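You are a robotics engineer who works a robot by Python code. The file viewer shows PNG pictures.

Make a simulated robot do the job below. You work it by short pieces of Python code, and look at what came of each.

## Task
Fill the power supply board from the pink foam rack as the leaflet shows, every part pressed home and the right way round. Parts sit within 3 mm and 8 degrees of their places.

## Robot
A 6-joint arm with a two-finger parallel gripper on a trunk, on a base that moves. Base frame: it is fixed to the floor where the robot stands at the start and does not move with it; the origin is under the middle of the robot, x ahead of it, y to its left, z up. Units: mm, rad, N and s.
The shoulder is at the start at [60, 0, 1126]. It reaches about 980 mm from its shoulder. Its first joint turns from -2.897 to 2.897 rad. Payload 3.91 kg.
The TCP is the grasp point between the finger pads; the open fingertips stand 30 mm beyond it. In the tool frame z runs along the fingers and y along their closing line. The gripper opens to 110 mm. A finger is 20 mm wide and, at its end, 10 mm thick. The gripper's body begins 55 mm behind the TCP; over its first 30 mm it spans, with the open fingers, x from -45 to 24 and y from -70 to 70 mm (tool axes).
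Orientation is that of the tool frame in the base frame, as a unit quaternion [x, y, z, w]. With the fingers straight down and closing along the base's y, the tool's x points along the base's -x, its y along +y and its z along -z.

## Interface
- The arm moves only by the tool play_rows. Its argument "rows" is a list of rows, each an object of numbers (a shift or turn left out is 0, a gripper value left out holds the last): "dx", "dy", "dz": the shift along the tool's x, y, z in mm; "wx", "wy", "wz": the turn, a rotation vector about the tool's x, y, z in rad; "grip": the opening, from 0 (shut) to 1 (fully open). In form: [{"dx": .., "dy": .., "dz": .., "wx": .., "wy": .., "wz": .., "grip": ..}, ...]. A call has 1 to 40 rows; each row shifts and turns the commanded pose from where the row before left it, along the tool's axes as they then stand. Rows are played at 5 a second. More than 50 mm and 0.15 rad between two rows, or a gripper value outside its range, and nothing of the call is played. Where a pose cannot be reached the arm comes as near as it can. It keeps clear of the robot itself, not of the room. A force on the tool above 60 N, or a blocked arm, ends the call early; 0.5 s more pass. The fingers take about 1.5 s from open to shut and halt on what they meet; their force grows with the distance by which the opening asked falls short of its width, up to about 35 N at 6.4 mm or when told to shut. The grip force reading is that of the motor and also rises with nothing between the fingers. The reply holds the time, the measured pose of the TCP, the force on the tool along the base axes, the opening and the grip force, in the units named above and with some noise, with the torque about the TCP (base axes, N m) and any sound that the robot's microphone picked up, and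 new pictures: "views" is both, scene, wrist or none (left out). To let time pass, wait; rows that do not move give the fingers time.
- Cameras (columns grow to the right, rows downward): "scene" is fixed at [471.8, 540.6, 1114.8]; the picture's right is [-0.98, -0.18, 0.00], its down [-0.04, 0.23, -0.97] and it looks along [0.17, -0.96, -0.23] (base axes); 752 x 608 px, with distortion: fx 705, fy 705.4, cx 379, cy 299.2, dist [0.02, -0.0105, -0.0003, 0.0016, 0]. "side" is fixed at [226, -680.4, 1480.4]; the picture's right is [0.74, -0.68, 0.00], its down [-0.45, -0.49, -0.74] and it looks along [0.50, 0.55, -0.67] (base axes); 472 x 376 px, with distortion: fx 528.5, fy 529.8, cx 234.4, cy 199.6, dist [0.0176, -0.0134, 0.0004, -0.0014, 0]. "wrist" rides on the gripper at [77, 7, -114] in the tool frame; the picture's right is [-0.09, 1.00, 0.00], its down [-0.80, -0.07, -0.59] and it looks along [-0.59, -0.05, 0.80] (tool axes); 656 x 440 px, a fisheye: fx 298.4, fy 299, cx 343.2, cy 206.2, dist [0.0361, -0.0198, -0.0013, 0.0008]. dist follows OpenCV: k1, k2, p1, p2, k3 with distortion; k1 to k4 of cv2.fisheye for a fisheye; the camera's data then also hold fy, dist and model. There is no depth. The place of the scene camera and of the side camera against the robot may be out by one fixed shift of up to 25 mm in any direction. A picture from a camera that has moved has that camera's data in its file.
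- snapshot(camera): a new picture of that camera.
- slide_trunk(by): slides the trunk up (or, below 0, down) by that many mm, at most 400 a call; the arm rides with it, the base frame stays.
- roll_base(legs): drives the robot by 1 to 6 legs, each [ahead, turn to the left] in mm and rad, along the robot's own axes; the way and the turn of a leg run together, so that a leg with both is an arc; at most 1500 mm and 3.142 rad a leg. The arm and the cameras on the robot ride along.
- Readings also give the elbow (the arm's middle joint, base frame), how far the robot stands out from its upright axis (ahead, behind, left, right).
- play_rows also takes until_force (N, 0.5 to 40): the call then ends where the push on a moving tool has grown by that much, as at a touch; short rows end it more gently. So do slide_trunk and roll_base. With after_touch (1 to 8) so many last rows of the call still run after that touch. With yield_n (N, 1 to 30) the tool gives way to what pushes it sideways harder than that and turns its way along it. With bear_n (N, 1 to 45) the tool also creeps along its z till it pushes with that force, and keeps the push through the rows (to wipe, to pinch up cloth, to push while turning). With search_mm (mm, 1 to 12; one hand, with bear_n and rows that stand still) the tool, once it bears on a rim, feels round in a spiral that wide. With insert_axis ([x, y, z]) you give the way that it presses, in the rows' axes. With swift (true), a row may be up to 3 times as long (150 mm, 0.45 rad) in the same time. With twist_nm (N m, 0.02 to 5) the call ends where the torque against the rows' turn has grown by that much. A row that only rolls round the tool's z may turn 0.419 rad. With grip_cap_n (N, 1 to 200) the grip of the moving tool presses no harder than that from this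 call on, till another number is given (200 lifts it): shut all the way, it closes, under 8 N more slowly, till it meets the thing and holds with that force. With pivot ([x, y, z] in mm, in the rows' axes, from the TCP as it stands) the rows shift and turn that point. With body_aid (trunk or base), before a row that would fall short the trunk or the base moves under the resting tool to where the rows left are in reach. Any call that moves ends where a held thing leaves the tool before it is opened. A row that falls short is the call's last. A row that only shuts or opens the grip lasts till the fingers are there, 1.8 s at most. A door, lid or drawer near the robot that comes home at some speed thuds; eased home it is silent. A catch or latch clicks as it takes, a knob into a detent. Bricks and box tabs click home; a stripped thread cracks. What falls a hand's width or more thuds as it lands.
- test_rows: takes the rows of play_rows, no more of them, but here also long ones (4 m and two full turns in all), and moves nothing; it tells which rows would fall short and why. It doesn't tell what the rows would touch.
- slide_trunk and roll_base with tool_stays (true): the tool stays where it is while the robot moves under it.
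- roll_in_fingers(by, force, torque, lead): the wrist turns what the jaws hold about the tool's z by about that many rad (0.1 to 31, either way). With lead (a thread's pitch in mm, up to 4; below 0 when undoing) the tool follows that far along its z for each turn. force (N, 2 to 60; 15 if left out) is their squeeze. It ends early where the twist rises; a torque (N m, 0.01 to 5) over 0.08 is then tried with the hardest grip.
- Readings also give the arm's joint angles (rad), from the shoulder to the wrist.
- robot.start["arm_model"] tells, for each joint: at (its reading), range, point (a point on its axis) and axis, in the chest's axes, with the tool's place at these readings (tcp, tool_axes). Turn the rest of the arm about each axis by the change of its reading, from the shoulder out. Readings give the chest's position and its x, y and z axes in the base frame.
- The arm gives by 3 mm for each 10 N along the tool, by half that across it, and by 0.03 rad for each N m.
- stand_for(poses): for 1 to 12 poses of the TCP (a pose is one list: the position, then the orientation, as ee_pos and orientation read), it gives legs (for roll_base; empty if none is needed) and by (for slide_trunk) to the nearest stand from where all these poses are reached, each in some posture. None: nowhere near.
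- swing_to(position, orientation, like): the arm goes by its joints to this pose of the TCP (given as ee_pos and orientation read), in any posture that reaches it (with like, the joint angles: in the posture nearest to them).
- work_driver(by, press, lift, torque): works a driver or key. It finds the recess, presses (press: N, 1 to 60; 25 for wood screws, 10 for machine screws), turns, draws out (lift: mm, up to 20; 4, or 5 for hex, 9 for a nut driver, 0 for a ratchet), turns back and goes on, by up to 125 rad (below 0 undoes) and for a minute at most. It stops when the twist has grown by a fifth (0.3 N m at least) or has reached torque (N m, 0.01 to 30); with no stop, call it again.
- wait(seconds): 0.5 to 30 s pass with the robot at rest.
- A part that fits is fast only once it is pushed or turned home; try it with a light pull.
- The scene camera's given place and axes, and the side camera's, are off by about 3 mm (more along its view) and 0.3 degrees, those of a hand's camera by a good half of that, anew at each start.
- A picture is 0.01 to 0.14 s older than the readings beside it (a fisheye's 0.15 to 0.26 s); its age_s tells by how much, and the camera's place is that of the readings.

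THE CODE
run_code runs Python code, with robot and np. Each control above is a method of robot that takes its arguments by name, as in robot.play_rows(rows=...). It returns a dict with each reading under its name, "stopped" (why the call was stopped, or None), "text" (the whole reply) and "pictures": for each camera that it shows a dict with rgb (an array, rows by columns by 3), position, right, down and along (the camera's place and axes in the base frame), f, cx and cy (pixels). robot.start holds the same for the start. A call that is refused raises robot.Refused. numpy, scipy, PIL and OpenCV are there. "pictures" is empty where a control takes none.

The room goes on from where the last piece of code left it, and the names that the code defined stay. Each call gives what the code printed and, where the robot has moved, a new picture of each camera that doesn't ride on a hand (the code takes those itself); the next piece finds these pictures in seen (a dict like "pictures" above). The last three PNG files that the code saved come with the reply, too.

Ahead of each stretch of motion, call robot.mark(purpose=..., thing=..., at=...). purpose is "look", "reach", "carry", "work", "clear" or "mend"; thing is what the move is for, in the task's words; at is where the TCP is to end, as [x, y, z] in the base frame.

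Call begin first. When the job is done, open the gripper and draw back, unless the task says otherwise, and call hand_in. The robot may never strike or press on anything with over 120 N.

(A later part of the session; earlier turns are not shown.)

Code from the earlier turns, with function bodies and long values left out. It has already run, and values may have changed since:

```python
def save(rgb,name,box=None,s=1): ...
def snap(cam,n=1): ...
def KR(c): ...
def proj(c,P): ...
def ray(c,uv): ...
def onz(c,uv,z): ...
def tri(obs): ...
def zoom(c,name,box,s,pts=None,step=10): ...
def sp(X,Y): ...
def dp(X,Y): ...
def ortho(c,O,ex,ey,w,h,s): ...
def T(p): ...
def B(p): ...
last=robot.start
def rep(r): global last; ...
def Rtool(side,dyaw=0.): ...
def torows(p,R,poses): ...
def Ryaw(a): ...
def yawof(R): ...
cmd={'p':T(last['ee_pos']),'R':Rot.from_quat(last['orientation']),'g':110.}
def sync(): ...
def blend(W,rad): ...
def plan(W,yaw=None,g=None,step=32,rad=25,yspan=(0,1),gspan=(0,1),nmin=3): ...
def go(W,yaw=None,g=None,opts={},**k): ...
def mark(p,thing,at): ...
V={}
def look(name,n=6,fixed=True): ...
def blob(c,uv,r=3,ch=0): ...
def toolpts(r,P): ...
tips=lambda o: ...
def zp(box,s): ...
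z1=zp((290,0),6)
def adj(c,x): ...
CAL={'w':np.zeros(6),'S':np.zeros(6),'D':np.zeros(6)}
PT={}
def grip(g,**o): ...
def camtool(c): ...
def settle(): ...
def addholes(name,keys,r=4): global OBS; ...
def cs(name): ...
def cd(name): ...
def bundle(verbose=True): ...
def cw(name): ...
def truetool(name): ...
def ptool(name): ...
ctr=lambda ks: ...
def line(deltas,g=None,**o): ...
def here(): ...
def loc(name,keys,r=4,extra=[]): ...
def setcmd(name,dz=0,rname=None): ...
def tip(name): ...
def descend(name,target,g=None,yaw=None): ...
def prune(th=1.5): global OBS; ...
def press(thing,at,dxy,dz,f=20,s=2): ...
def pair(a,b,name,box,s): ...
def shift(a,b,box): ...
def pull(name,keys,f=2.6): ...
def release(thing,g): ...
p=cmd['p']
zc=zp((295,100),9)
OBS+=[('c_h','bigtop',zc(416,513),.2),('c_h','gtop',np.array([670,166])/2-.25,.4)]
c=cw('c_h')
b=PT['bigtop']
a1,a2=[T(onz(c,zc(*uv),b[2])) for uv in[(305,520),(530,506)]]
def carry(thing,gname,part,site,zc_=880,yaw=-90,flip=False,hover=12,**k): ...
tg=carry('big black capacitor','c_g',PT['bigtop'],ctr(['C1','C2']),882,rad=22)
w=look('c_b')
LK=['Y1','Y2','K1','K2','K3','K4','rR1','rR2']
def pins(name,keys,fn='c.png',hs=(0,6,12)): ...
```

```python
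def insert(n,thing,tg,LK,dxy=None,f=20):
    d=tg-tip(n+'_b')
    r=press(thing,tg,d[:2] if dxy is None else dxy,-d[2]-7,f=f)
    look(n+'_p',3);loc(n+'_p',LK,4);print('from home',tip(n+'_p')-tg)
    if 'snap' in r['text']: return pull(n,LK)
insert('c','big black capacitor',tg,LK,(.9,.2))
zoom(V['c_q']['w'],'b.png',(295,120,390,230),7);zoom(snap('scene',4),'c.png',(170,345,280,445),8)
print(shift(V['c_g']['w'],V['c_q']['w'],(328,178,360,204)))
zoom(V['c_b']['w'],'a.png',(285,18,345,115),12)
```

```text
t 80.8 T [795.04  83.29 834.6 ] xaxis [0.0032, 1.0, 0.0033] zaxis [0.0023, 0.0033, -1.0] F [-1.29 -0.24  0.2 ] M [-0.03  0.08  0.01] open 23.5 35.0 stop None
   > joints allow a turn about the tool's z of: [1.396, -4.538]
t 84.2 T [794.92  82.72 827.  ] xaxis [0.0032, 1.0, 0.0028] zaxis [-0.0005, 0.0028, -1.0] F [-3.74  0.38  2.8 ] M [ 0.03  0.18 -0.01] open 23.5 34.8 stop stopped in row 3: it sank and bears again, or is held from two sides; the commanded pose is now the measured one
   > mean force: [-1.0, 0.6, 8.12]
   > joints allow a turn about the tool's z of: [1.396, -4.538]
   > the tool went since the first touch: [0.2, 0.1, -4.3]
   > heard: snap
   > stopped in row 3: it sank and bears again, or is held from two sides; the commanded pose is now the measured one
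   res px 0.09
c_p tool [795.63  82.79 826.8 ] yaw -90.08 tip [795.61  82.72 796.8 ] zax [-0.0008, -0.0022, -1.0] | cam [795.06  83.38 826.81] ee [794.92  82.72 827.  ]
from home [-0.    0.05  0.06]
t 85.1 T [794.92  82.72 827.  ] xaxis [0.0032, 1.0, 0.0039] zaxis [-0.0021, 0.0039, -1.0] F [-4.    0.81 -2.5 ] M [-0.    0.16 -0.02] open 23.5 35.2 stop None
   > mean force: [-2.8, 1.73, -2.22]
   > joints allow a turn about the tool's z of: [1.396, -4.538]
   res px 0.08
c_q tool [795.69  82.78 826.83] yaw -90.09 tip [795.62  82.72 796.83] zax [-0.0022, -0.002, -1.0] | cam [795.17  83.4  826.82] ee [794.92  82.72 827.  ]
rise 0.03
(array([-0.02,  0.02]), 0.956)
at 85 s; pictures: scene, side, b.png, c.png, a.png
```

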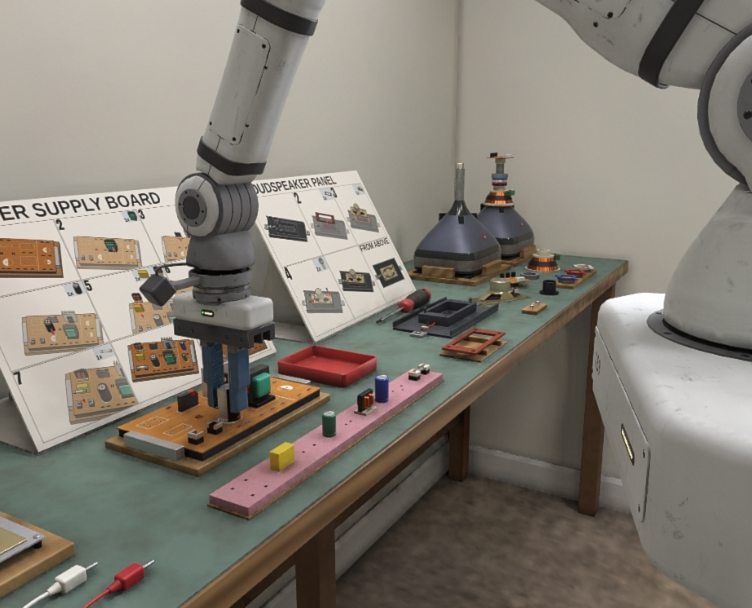

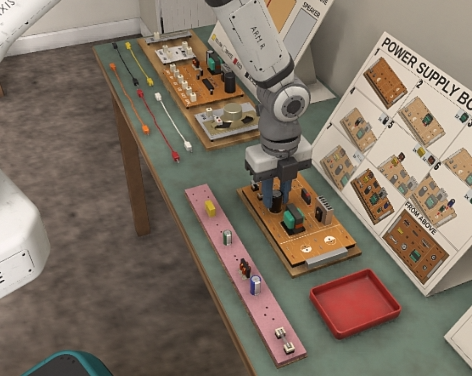

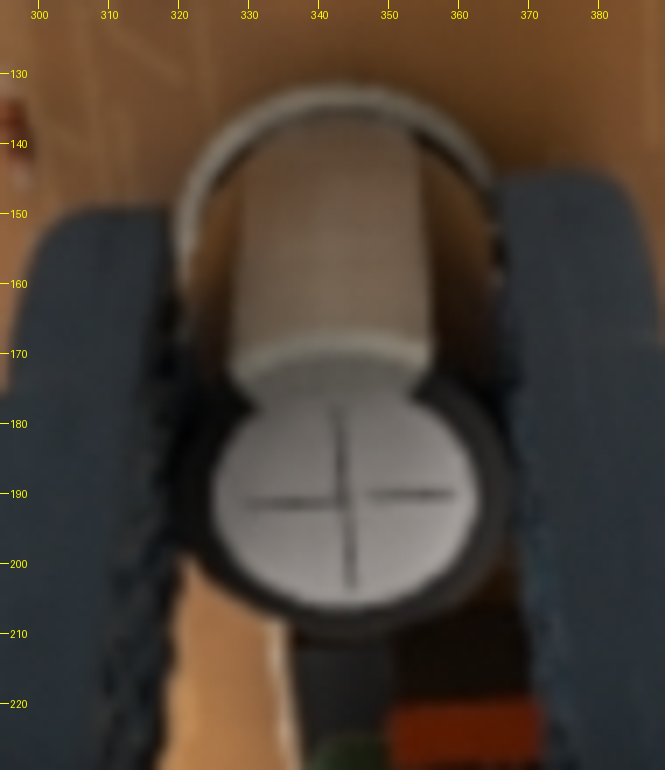

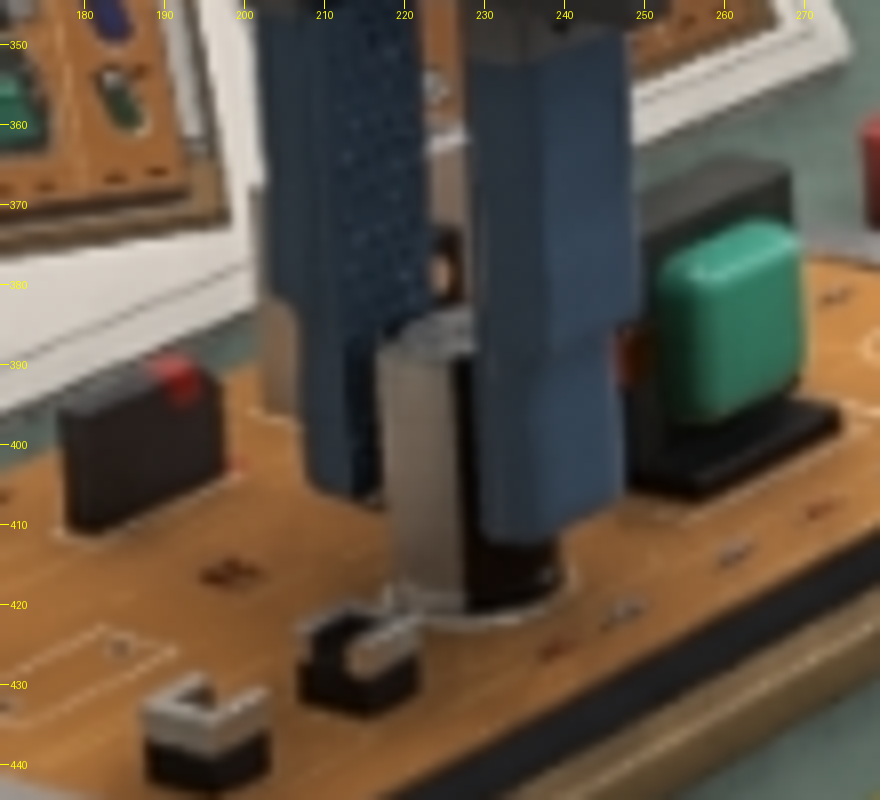

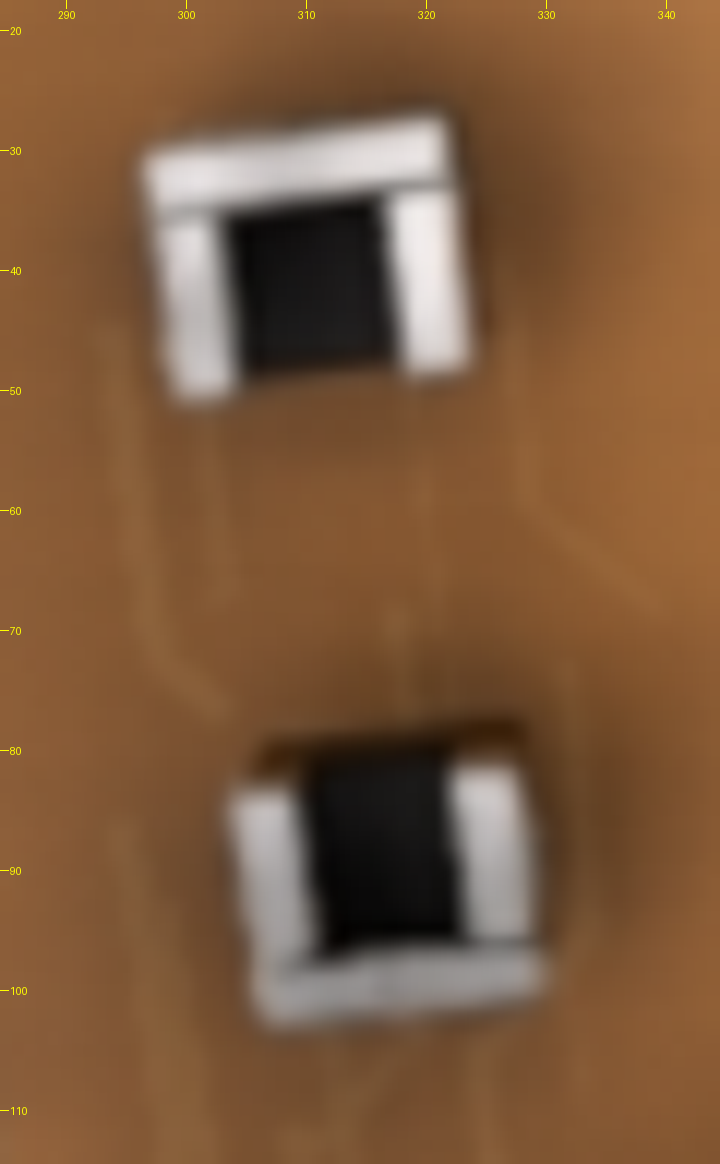

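```python
release('big black capacitor',34)
b=PT['ytop'];print(b)
mark('reach','yellow capacitor',[b[0],b[1],809])
p=cmd['p']
go([[p[0],p[1],884],[b[0],b[1],872],[b[0],b[1],833]],yaw=-90,g=26,gspan=(.4,.85),rad=20)
settle()
w=look('y_h');save(w['rgb'],'a.png',None,2);zoom(w,'b.png',(305,105,385,195),10)
loc('y_h',['rT0','rT1','rT2','rT3','rR1','rR2','Y1','Y2','K1','K2','K3','K4'],4)
```

```text
t 85.7 T [797.44  83.39 828.8 ] xaxis [0.0031, 1.0, 0.0093] zaxis [0.0042, 0.0093, -0.9999] F [ 0.74 -0.9  -0.4 ] M [ 0.03 -0.01  0.  ] open 34.4 0.2 stop None
   > mean force: [-1.32, 0.63, -0.88]
   > joints allow a turn about the tool's z of: [1.396, -4.538]
[680.59 131.6  792.71]
t 88.3 T [681.32 130.83 833.1 ] xaxis [-0.0068, 1.0, 0.0016] zaxis [0.0011, 0.0016, -1.0] F [-0.18  1.1   0.  ] M [0.   0.02 0.  ] open 25.9 0.0 stop None
   > joints allow a turn about the tool's z of: [1.396, -4.712]
   rows 10 err [ 0.72 -0.76  0.1 ] roterr deg [ 0.09 -0.07  0.39]
t 88.8 T [681.32 130.83 833.2 ] xaxis [-0.0068, 1.0, 0.0016] zaxis [0.0011, 0.0016, -1.0] F [-0.98  0.08  0.3 ] M [ 0.01 -0.04  0.02] open 25.9 0.0 stop None
   > mean force: [-0.02, 0.15, -0.14]
   res px 0.22
y_h tool [681.93 130.49 832.29] yaw -89.65 tip [681.97 130.43 802.29] zax [0.0013, -0.002, -1.0] | cam [681.14 129.7  832.01] ee [681.32 130.83 833.2 ]
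at 89 s; pictures: scene, side, a.png, b.png
```

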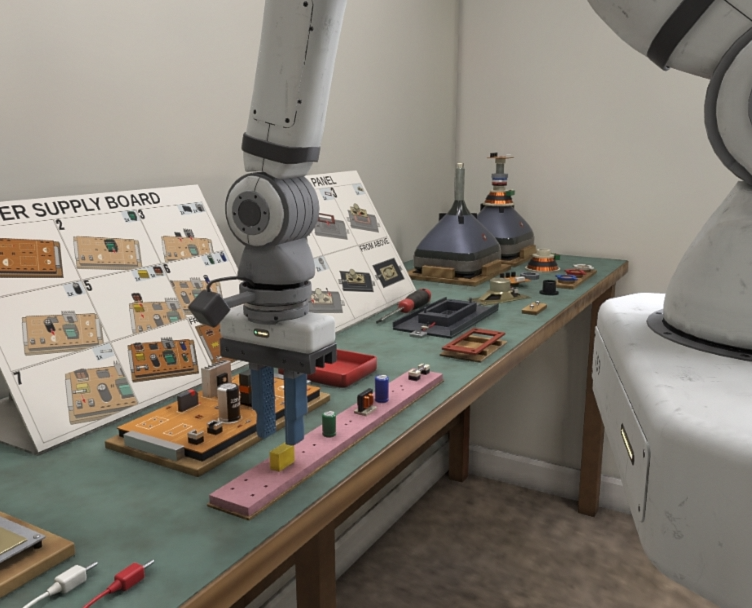

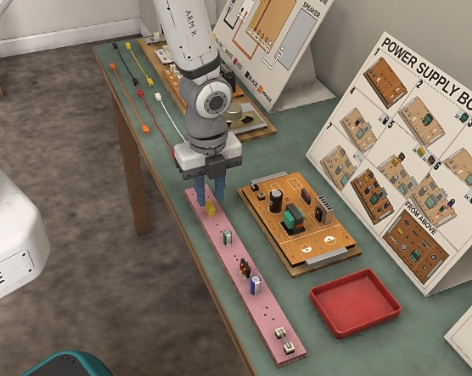

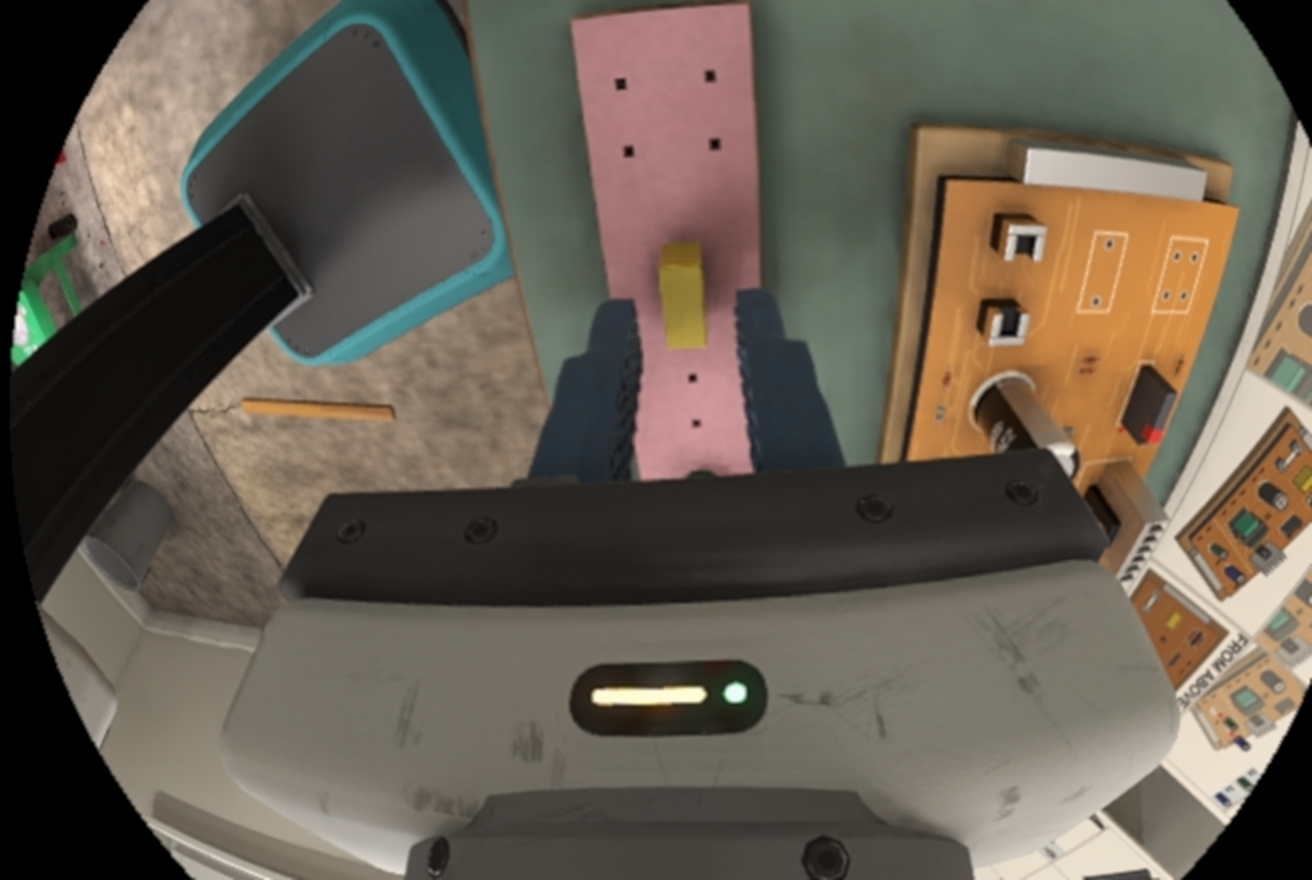

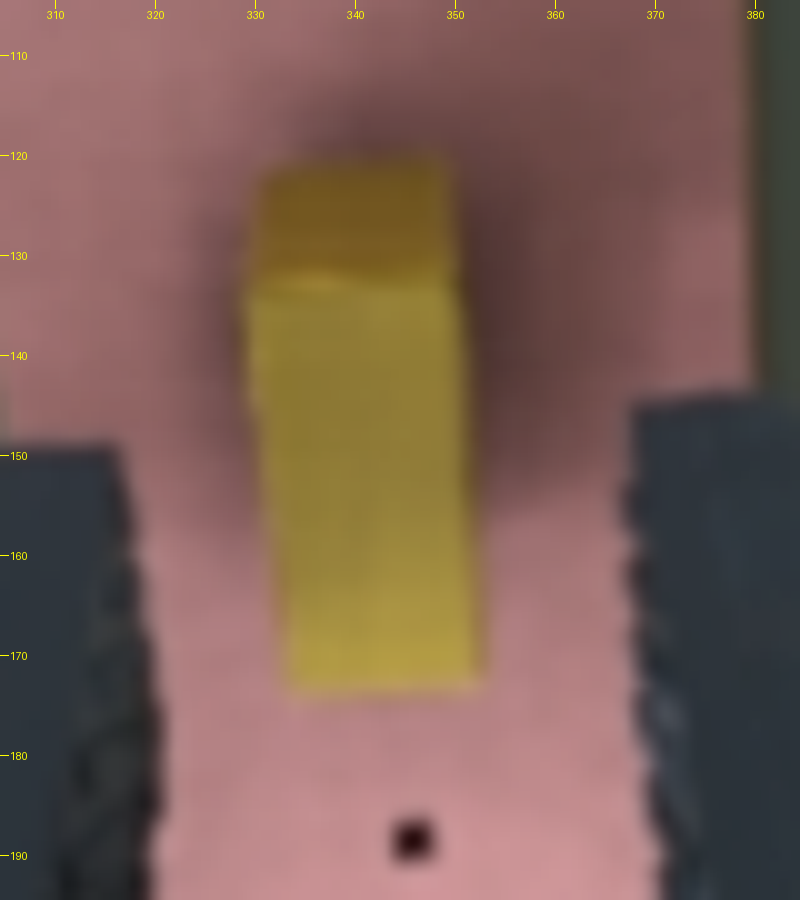

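```python
zy=zp((305,105),10);c=cw('y_h')
Q=np.array([T(onz(c,zy(*uv),792.7)) for uv in [(244,288),(462,274),(488,690),(290,700)]]);print(Q,Q.mean(0),T(onz(c,zy(355,163),773.2)))
b=(Q.mean(0)+PT['ytop'])/2
def fixR(name): cmd['R']=truetool(name)[1]
fixR('y_h')
descend('y_h',[b[0],b[1],809.5],g=21,yaw=-90)
grip(0)
w=look('y_g',4,False);zoom(w,'b.png',(305,120,385,210),8);loc('y_g',['rT0','rT1','rT2','rT3','rR1','Y1','Y2','K1','K2','K3','K4'],4)
assert 9<last['opening']<12.5
tg=carry('yellow capacitor','y_g',b,ctr(['Y1','Y2']),856,rad=20)
w=look('y_b');save(w['rgb'],'a.png',None,2);pair(V['y_g']['w'],w,'b.png',(305,110,385,210),7)
LK=['K1','K2','K3','K4','rT0','rT1','rT2','rT3','rR1','rR2'];loc('y_b',LK,4);pins('y_b',['Y1','Y2']);print(tg-tip('y_b'))
```

```text
[[674.99 144.94 792.7 ]
 [687.16 144.77 792.7 ]
 [686.88 117.87 792.7 ]
 [674.95 118.15 792.7 ]] [681.   131.43 792.7 ] [681.03 144.72 773.2 ]
t 90.1 T [680.29 133.12 808.5 ] xaxis [0.0032, 1.0, 0.0016] zaxis [0.0012, 0.0016, -1.0] F [ 0.09  0.35 -0.3 ] M [0.03 0.01 0.02] open 22.5 0.1 stop None
   > joints allow a turn about the tool's z of: [1.396, -4.712]
   rows 5 err [ 0.88  0.44 -1.71] roterr deg [ 0.09 -0.07 -0.18]
t 90.9 T [680.42 133.06 808.3 ] xaxis [0.0032, 1.0, 0.0] zaxis [0.0, 0.0, -1.0] F [ 0.4   0.36 -0.5 ] M [-0.01  0.02 -0.01] open 10.8 34.7 stop None
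   > mean force: [-0.11, 0.14, 0.03]
   > joints allow a turn about the tool's z of: [1.396, -4.712]
   res px 0.26
y_g tool [680.37 132.37 808.03] yaw -90.18 tip [680.39 132.29 778.03] zax [0.0006, -0.0027, -1.0] | cam [678.9  132.34 808.39] ee [680.42 133.06 808.3 ]
t 93.3 T [825.56 135.   830.5 ] xaxis [0.0031, 1.0, 0.0054] zaxis [0.0063, 0.0054, -1.0] F [ 0.02  0.85 -0.4 ] M [-0.01 -0.01  0.02] open 10.8 34.5 stop None
   > joints allow a turn about the tool's z of: [1.396, -4.538]
   rows 10 err [ 0.4  -0.37  0.78] roterr deg [ 0.31 -0.36 -0.18]
t 93.8 T [825.12 135.06 830.8 ] xaxis [0.0015, 1.0, 0.0026] zaxis [0.0067, 0.0026, -1.0] F [ 0.53  0.29 -0.3 ] M [0.   0.05 0.02] open 10.8 35.2 stop None
   > mean force: [-0.47, 0.19, -0.28]
target [825.16 135.37] 817.7221626940773
   res px 0.15
y_b tool [825.77 134.88 830.47] yaw -90.12 tip [825.98 134.85 800.47] zax [0.007, -0.0008, -1.0] | cam [825.   135.63 829.93] ee [825.12 135.06 830.8 ]
[ -0.82   0.52 -12.75]
at 94 s; pictures: scene, side, a.png, b.png, c.png
```

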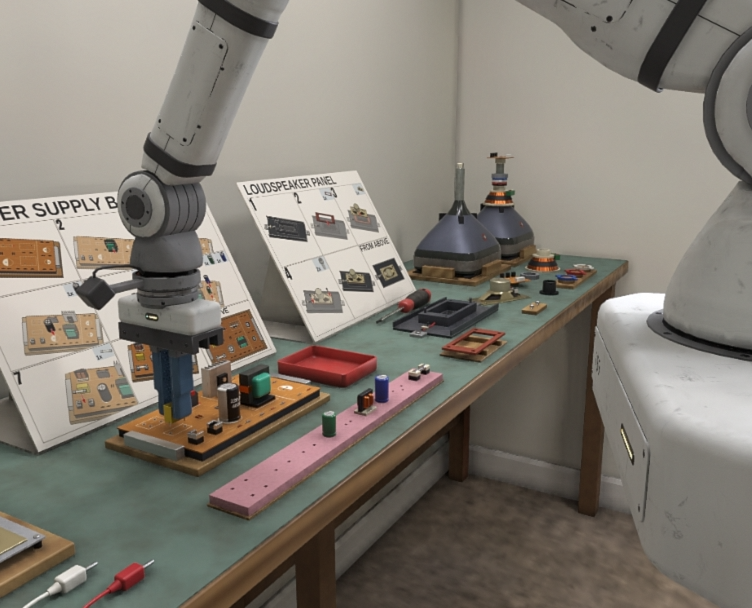

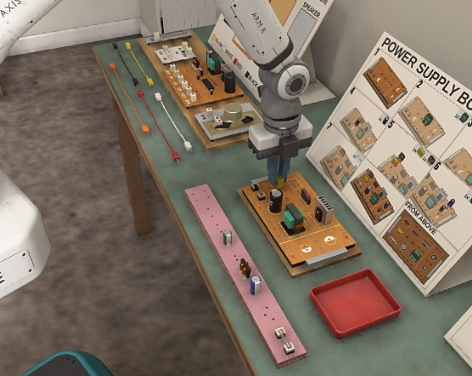

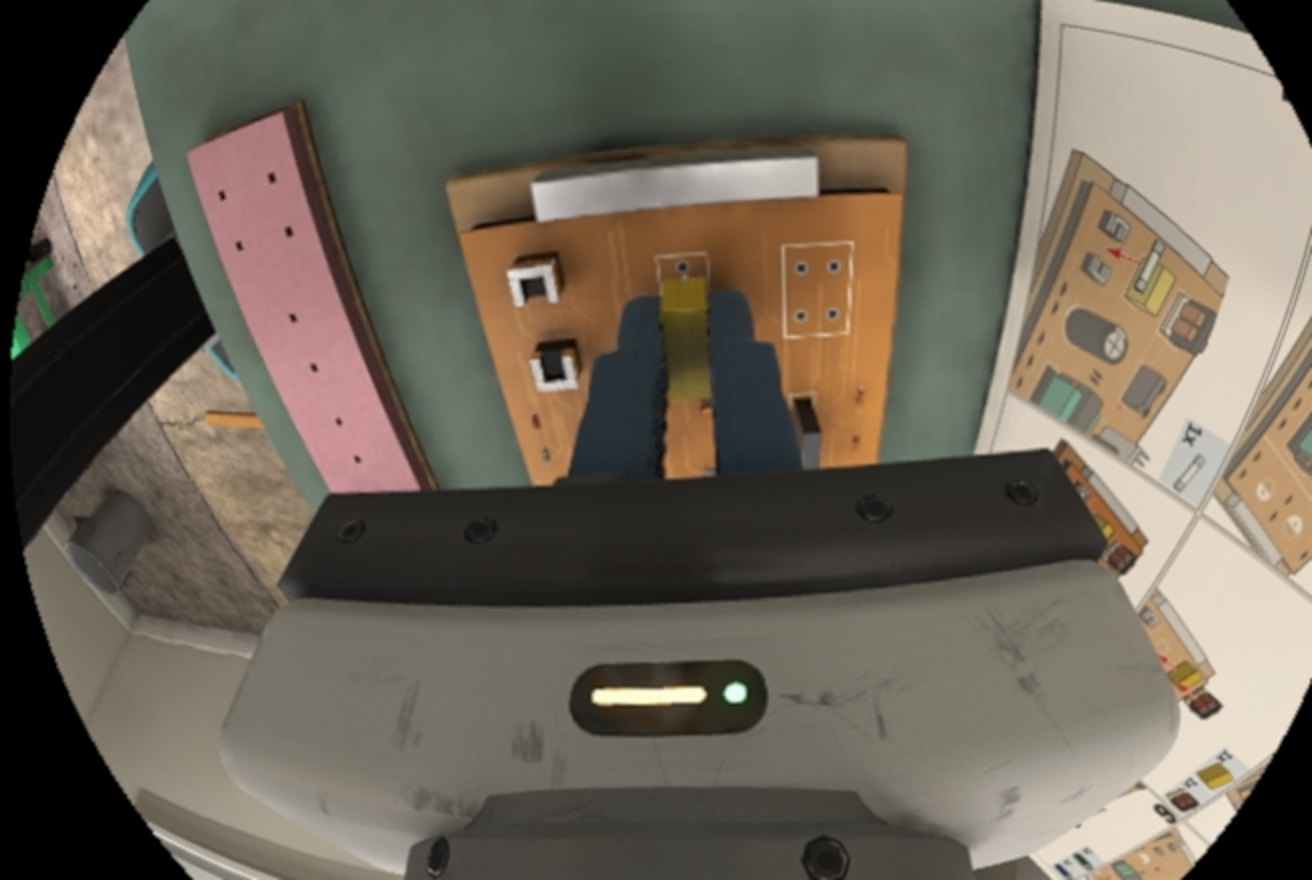

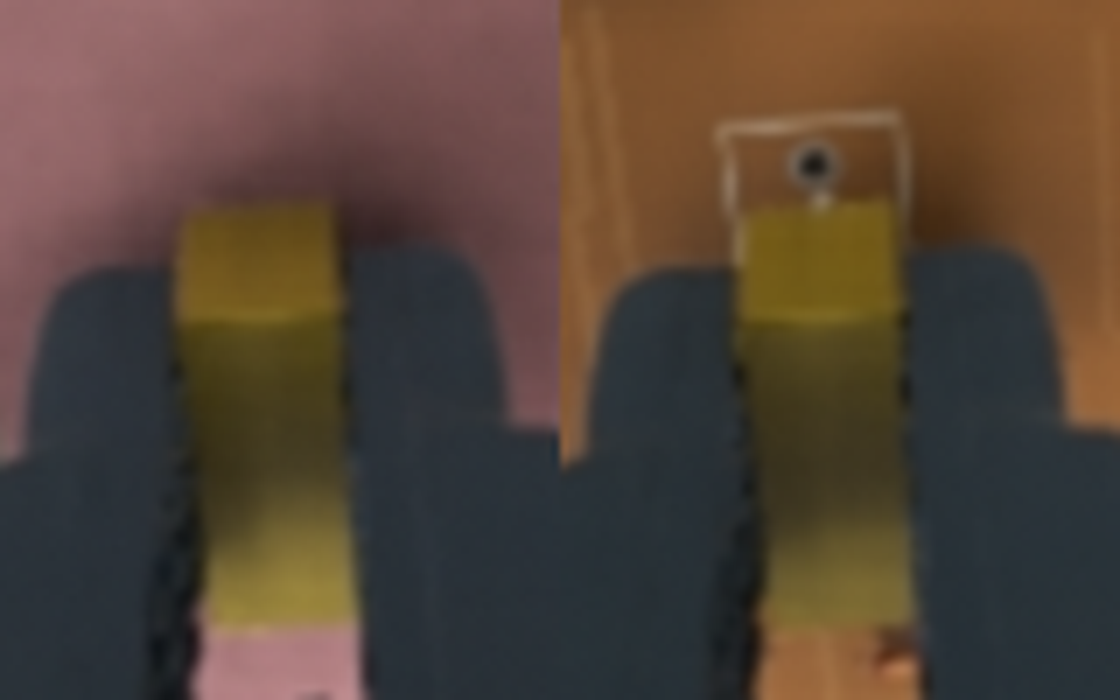

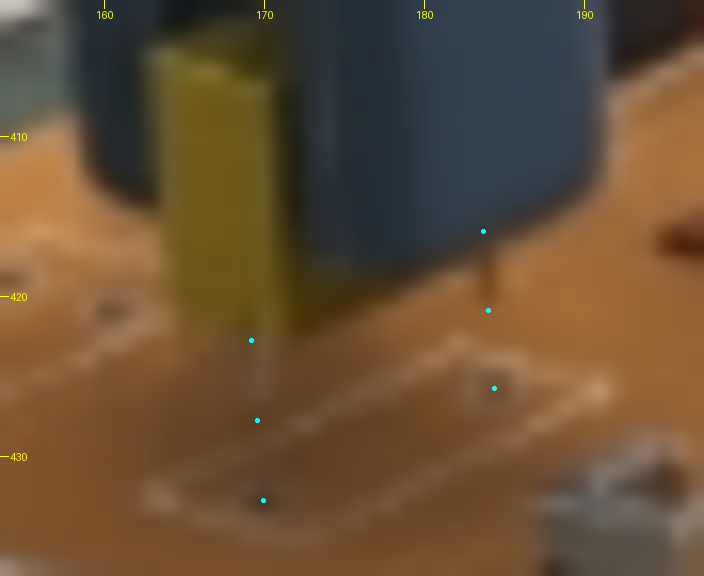

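```python
tg[0]=ctr(['Y1','Y2'])[0]
insert('y','yellow capacitor',tg,LK)
pair(V['y_g']['w'],V['y_q']['w'],'b.png',(305,110,385,210),6);zoom(snap('scene',4),'c.png',(135,365,245,460),8)
c=cw('t_h');zoom(c,'a.png',(505,15,570,90),12)
print(T(onz(cw('v1'),z1(254,152),799)),T(onz(cw('h_h'),np.array([647,37])/2,799)))
```

```text
t 94.6 T [824.68 136.28 824.8 ] xaxis [0.0031, 1.0, 0.0082] zaxis [0.0058, 0.0082, -0.9999] F [ 0.08  0.67 -0.1 ] M [-0.   -0.02  0.02] open 10.8 35.2 stop None
   > joints allow a turn about the tool's z of: [1.222, -4.538]
t 97.9 T [826.5  135.65 817.  ] xaxis [0.0015, 1.0, -0.0012] zaxis [0.0016, -0.0012, -1.0] F [-2.19 -1.3   3.  ] M [-0.01  0.14 -0.04] open 10.8 35.1 stop stopped in row 3: it sank and bears again, or is held from two sides; the commanded pose is now the measured one
   > mean force: [-0.58, 0.58, 8.79]
   > joints allow a turn about the tool's z of: [1.222, -4.538]
   > the tool went since the first touch: [0.2, 0.0, -4.9]
   > heard: snap
   > stopped in row 3: it sank and bears again, or is held from two sides; the commanded pose is now the measured one
   res px 0.17
y_p tool [825.53 135.66 817.69] yaw -89.98 tip [825.59 135.47 787.69] zax [0.0018, -0.0062, -1.0] | cam [824.92 136.17 818.82] ee [826.5  135.65 817.  ]
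from home [ 0.01  0.1  -0.03]
t 98.7 T [826.5  135.65 817.  ] xaxis [0.0015, 1.0, 0.0] zaxis [0.0, 0.0, -1.0] F [-1.24 -1.6  -1.3 ] M [-0.09  0.11 -0.01] open 10.8 34.9 stop None
   > mean force: [-2.57, -1.08, -1.79]
   > joints allow a turn about the tool's z of: [1.222, -4.538]
   res px 0.16
y_q tool [825.59 135.64 817.7 ] yaw -89.98 tip [825.6  135.46 787.7 ] zax [0.0004, -0.0059, -1.0] | cam [824.96 136.18 818.81] ee [826.5  135.65 817.  ]
rise 0.01
[680.99 -21.37 799.  ] [680.37 -48.9  799.  ]
at 99 s; pictures: scene, side, b.png, c.png, a.png
```

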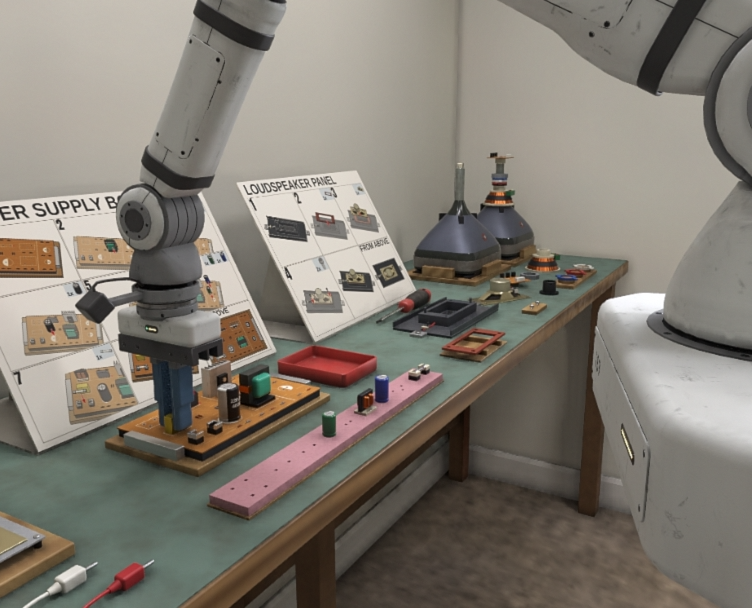

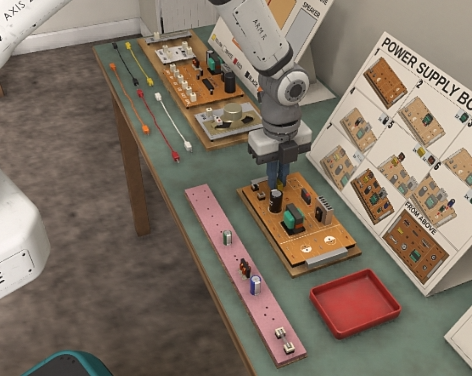

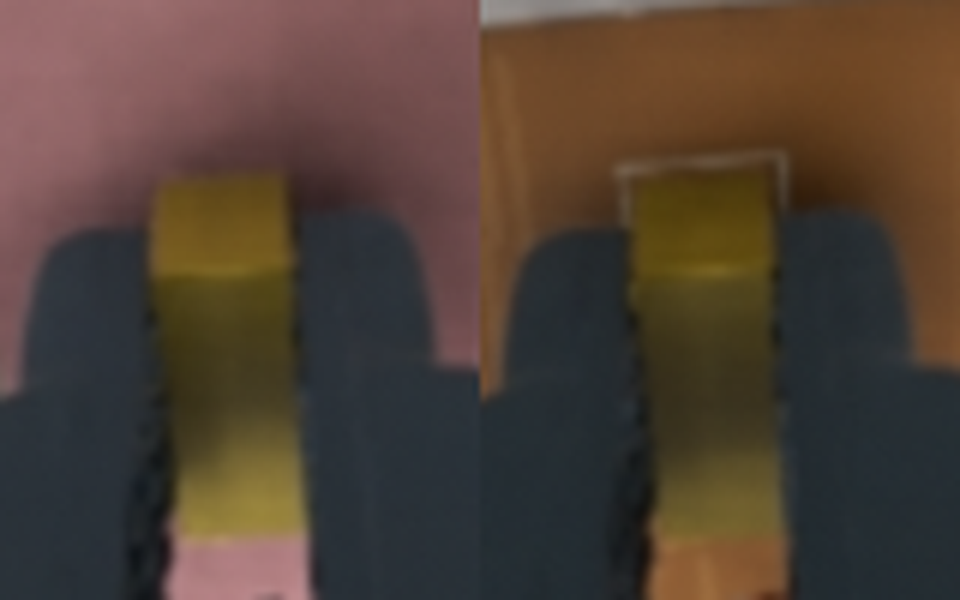

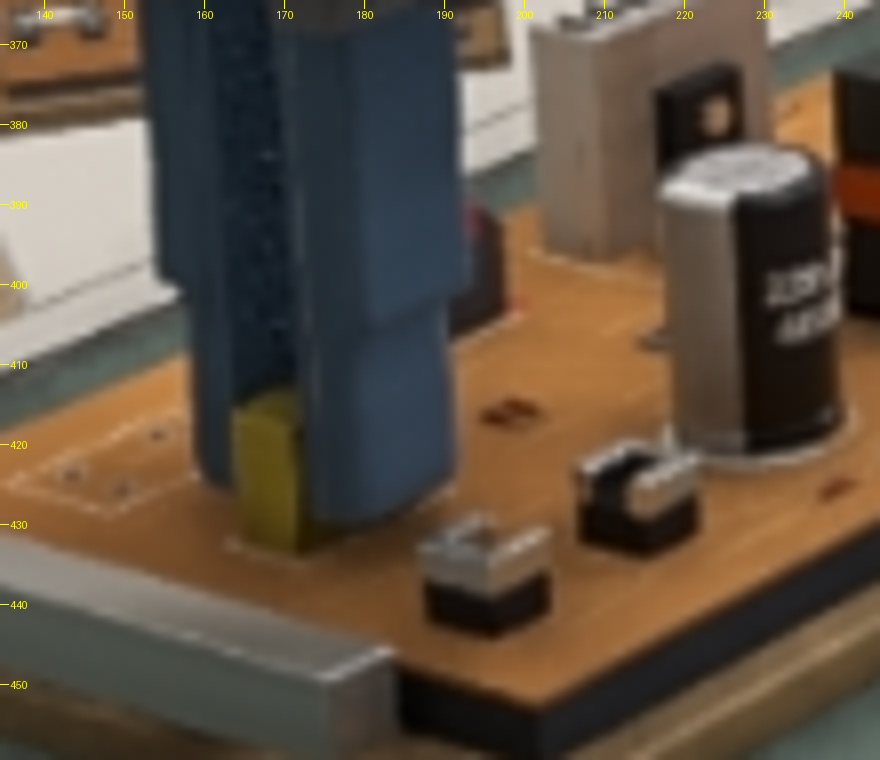

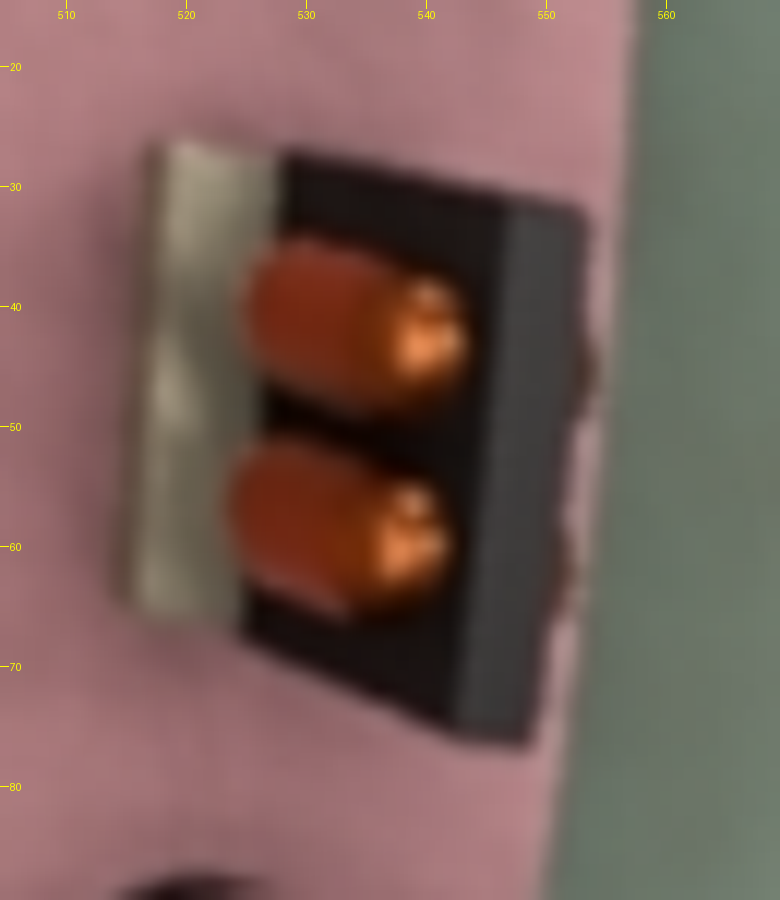

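```python
release('yellow capacitor',21)
b=np.array([680.3,-35.1])
mark('reach','choke',[b[0],b[1],810])
p=cmd['p']
go([[p[0],p[1],884],[b[0],b[1],876],[b[0],b[1],840]],yaw=-90,g=32,gspan=(.35,.85),rad=20)
settle()
w=look('k_h');save(w['rgb'],'a.png',None,2);zoom(w,'b.png',(305,100,385,190),10);ptool('k_h')
```

```text
t 99.5 T [826.31 137.07 818.5 ] xaxis [0.0015, 1.0, -0.0028] zaxis [0.0005, -0.0028, -1.0] F [ 0.05 -1.04 -0.3 ] M [ 0.02  0.02 -0.02] open 20.7 0.0 stop None
   > mean force: [-1.08, -0.48, -1.3]
   > joints allow a turn about the tool's z of: [1.222, -4.538]
t 102.7 T [681.19 -35.5  835.2 ] xaxis [-0.0013, 1.0, 0.0082] zaxis [0.0058, 0.0082, -0.9999] F [0.78 0.8  0.  ] M [-0.   -0.02  0.  ] open 30.8 0.1 stop None
   > joints allow a turn about the tool's z of: [1.745, -4.189]
   rows 14 err [ 0.89 -0.4  -4.8 ] roterr deg [ 0.47 -0.33  0.07]
t 103.2 T [681.1  -35.53 835.3 ] xaxis [0.0015, 1.0, 0.0082] zaxis [0.0058, 0.0082, -1.0] F [-0.09 -0.35 -0.3 ] M [-0.01 -0.    0.03] open 30.8 0.1 stop None
   > mean force: [0.12, 0.16, 0.14]
k_h tool [682.32 -35.47 836.63] yaw -89.95 tip [682.48 -35.33 806.63] zax [0.0051, 0.0044, -1.0] | cam [682.32 -35.47 836.63] ee [681.1  -35.53 835.3 ]
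at 103 s; pictures: scene, side, a.png, b.png
```

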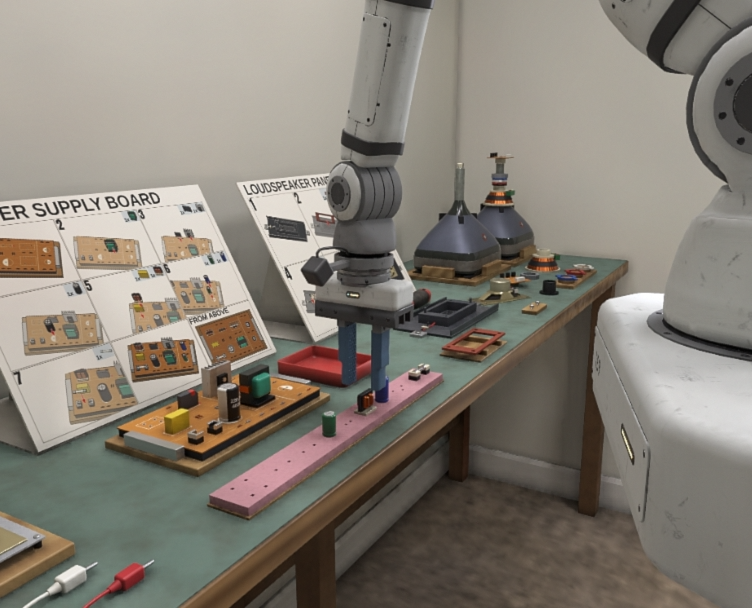

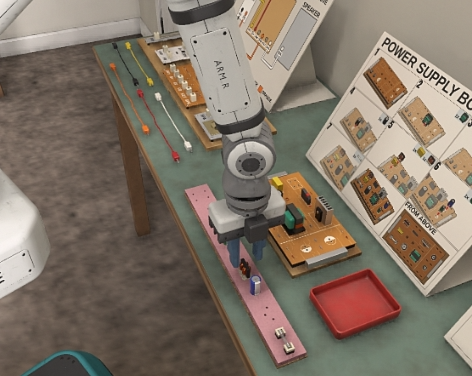

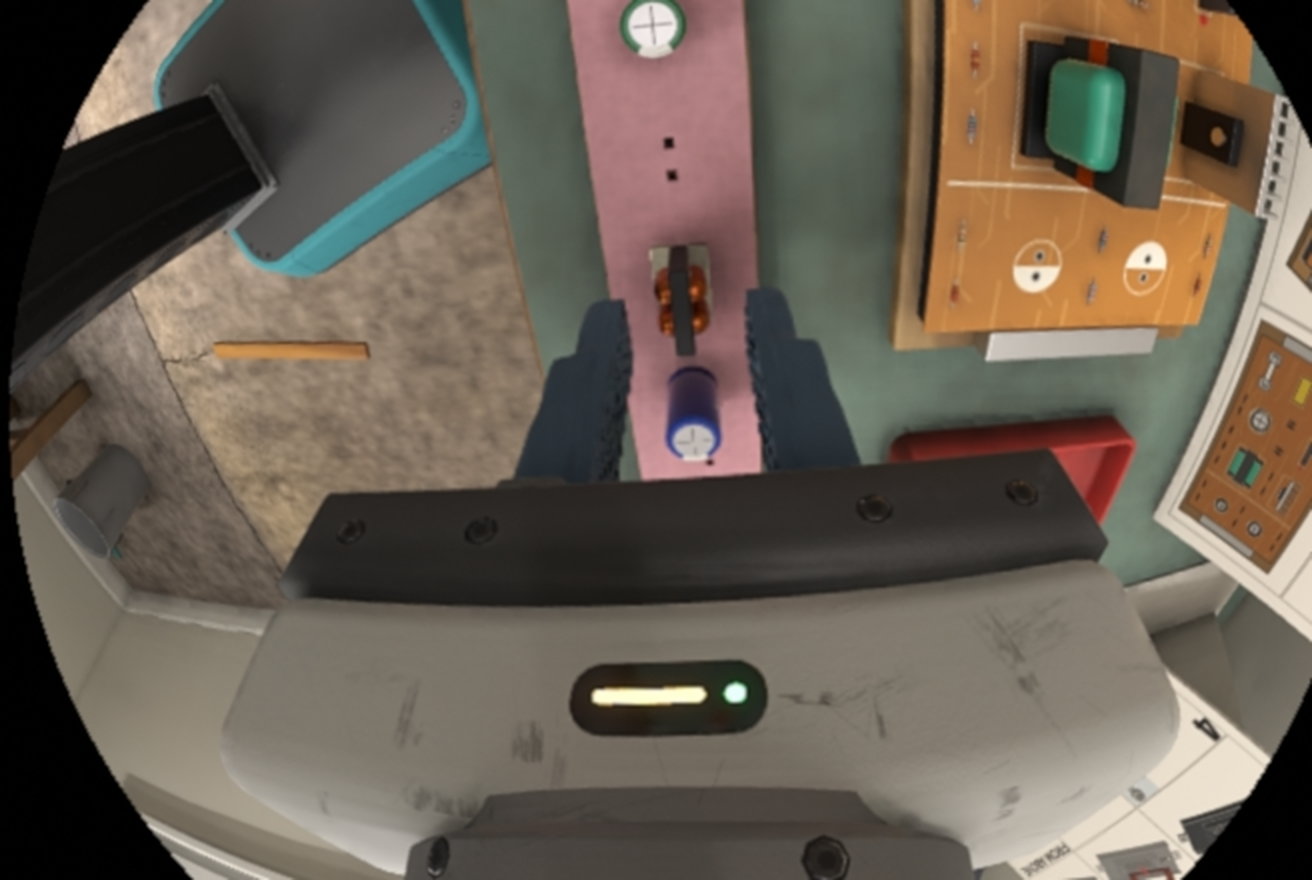

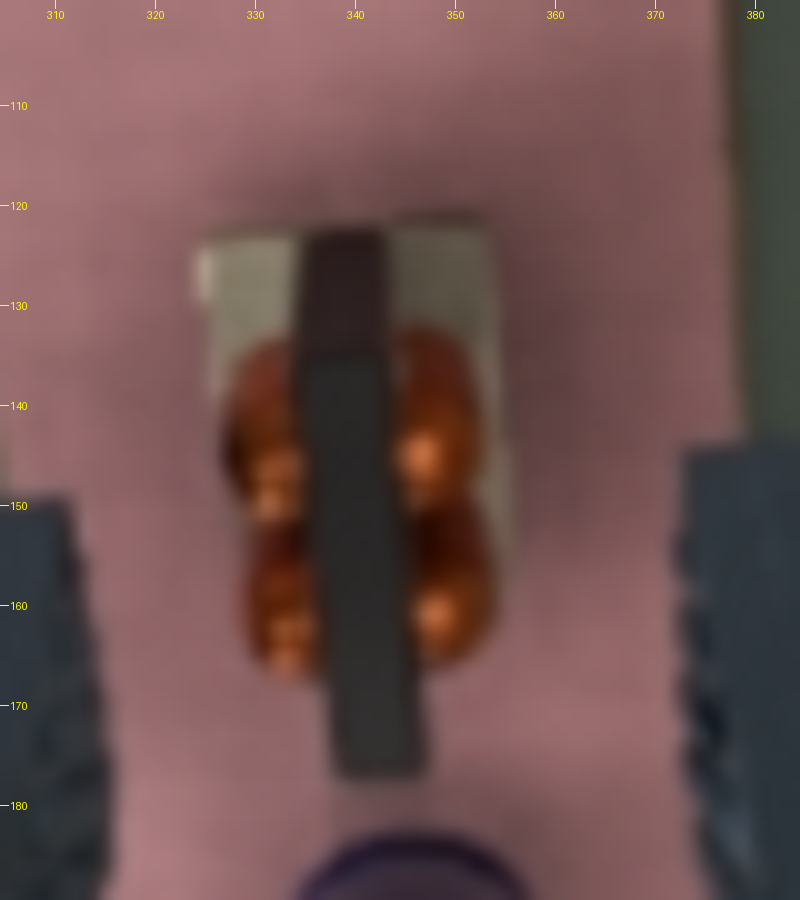

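```python
zk=zp((305,100),10);zk2=zp((505,15),12);w=V['k_h']['w']
addholes('k_h',['B1','B2','G1','G2'],3)
OBS+=[('k_h','gtop',np.array([653,25])/2-.25,.4),('k_h','btop',np.array([694,441])/2-.25,.4),('k_h','kA',zk(346,352),.3),('v1','kA',z1(254,152),.3),('t_h','kA',zk2(493,746),.3),('k_h','kB',zk(382,782),.3),('t_h','kB',zk2(547,200),.3),('h_h','kB',np.array([647,37])/2,.5)]
for k,uv,P in [('rC1',(669,143),[680.5,10,773.1]),('rC2',(672,175),[680.5,0,773.1])]:
    PT[k]=np.array(P);OBS+=[('k_h',k,blob(w,np.array(uv)/2,4),.2),('S',k,blob(V['y_b']['s'],proj(cs('y_b'),B(P)),2),.3),('D',k,blob(V['y_b']['d'],proj(cd('y_b'),B(P)),2),.3)]
bundle(False);prune();ptool('k_h');b=ctr(['kA','kB']);print(PT['kA'],PT['kB'],PT['rC1'],PT['rC2'],PT['gtop'],PT['btop'])
descend('k_h',[b[0],b[1],809.5],g=27)
grip(0)
w=look('k_g',4);zoom(w,'b.png',(305,120,385,215),8);loc('k_g',['rC1','rC2','G1','G2','B1','B2'],3);zoom(V['k_g']['s'],'c.png',(340,370,400,430),10)
```

```text
B1 [0.64 0.66]; B2 [0.68 0.65]; G1 [0.65 0.7 ]; G2 [0.62 0.71]; 
rms 0.5251884232133056 zb 782.8788158595834 w [-0.28  0.88 -1.92] [-0.07  0.01 -0.05] S [5.58 5.16 1.05] [ 0.08 -0.13  0.11] D [-7.62  8.   -1.98] [ 0.06  0.23 -0.02]
k_h tool [681.97 -35.3  836.75] yaw -89.91 tip [682.07 -35.14 806.75] zax [0.0034, 0.0051, -1.0] | cam [682.32 -35.47 836.63] ee [681.1  -35.53 835.3 ]
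[680.82 -21.25 799.33] [680.47 -48.9  798.97] [680.33   9.67 772.97] [680.35  -0.37 773.32] [680.62  44.56 799.37] [680.43 -76.16 805.73]
t 104.5 T [680.52 -34.78 811.3 ] xaxis [0.0015, 1.0, 0.0093] zaxis [0.0041, 0.0093, -0.9999] F [-0.32 -0.01 -0.7 ] M [0.02 0.02 0.03] open 28.0 0.0 stop None
   > joints allow a turn about the tool's z of: [1.745, -4.189]
   rows 5 err [ 1.65  0.25 -1.45] roterr deg [ 0.53 -0.24 -0.09]
t 105.3 T [680.27 -34.98 811.2 ] xaxis [0.0015, 1.0, 0.0093] zaxis [0.0041, 0.0093, -0.9999] F [ 0.22 -0.03 -0.4 ] M [0.03 0.   0.03] open 15.1 34.9 stop None
   > mean force: [-0.09, -0.08, 0.06]
   > joints allow a turn about the tool's z of: [1.745, -4.189]
   res px 0.2
k_g tool [680.07 -34.57 810.44] yaw -89.96 tip [680.19 -34.46 780.44] zax [0.0039, 0.0035, -1.0] | cam [679.51 -33.84 810.48] ee [680.27 -34.98 811.2 ]
at 105 s; pictures: scene, side, b.png, c.png
```

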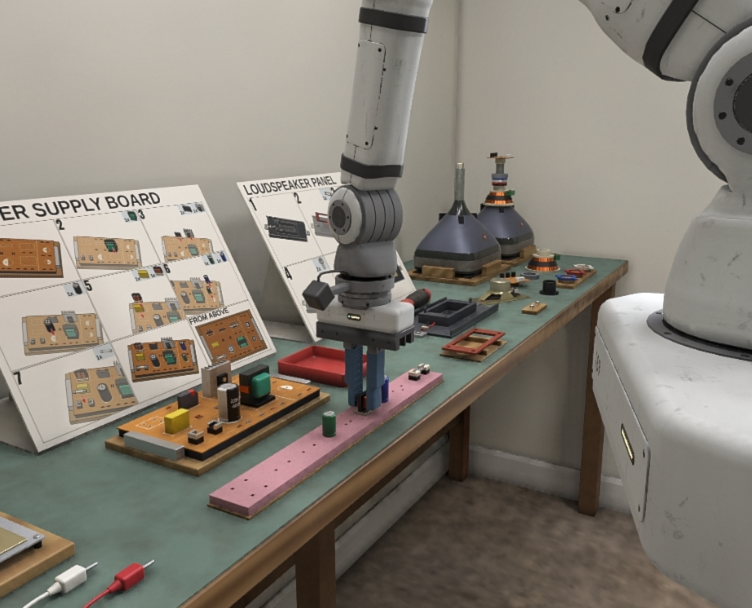

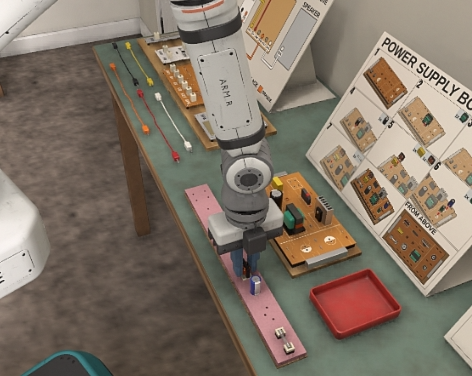

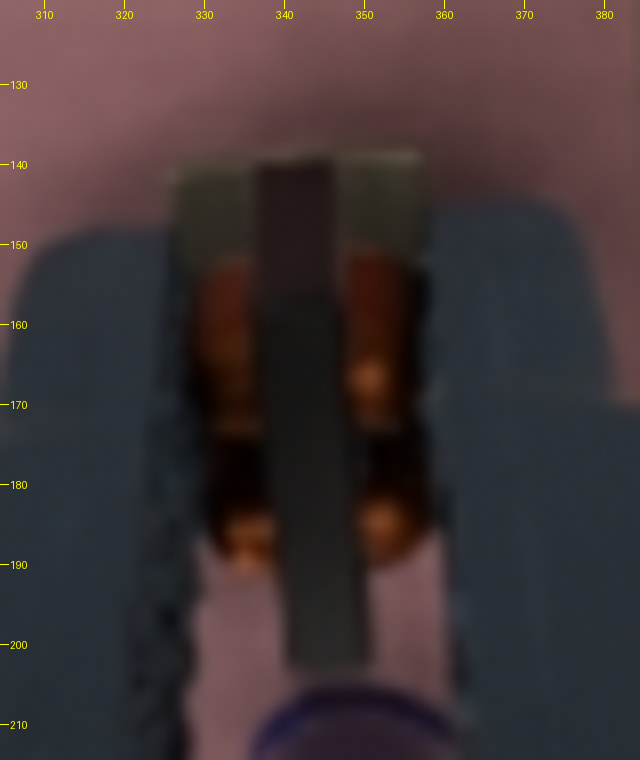

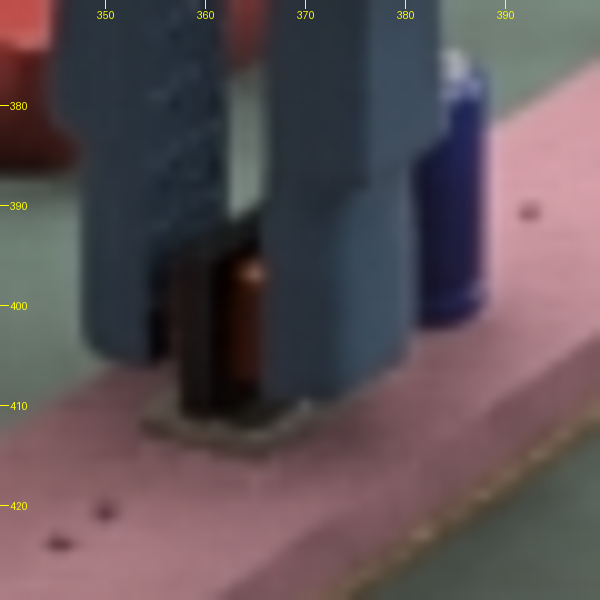

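```python
b[0]=tip('k_g')[0]
tg=carry('choke','k_g',b,ctr(['K1','K2','K3','K4']),884,rad=22)
w=look('k_b');save(w['rgb'],'a.png',None,2);pair(V['k_g']['w'],w,'b.png',(305,110,385,210),7)
LK=['rT0','rT1','rT2','rT3','rR1','rR2'];loc('k_b',LK,4);pins('k_b',['K1','K2','K3','K4']);print(tg-tip('k_b'))
```

```text
t 109.0 T [864.23 135.4  832.3 ] xaxis [0.0015, 1.0, 0.0082] zaxis [0.0058, 0.0082, -1.0] F [ 0.38 -0.18  0.3 ] M [0.03 0.01 0.  ] open 15.1 35.2 stop None
   > joints allow a turn about the tool's z of: [1.396, -4.538]
   rows 16 err [-1.34  0.24  0.2 ] roterr deg [ 0.47 -0.33 -0.09]
t 109.5 T [864.17 135.28 832.4 ] xaxis [0.0015, 1.0, 0.0093] zaxis [0.0041, 0.0093, -0.9999] F [-0.06 -0.13  0.1 ] M [ 0.01 -0.04  0.  ] open 15.1 35.1 stop None
   > mean force: [-0.27, -0.17, -0.36]
target [865.57 135.16] 820.1014296184651
   res px 0.2
k_b tool [864.94 134.84 833.18] yaw -90.03 tip [865.08 134.94 803.18] zax [0.0048, 0.0032, -1.0] | cam [864.48 134.8  833.  ] ee [864.17 135.28 832.4 ]
[  0.49   0.22 -13.08]
at 109 s; pictures: scene, side, a.png, b.png, c.png
```

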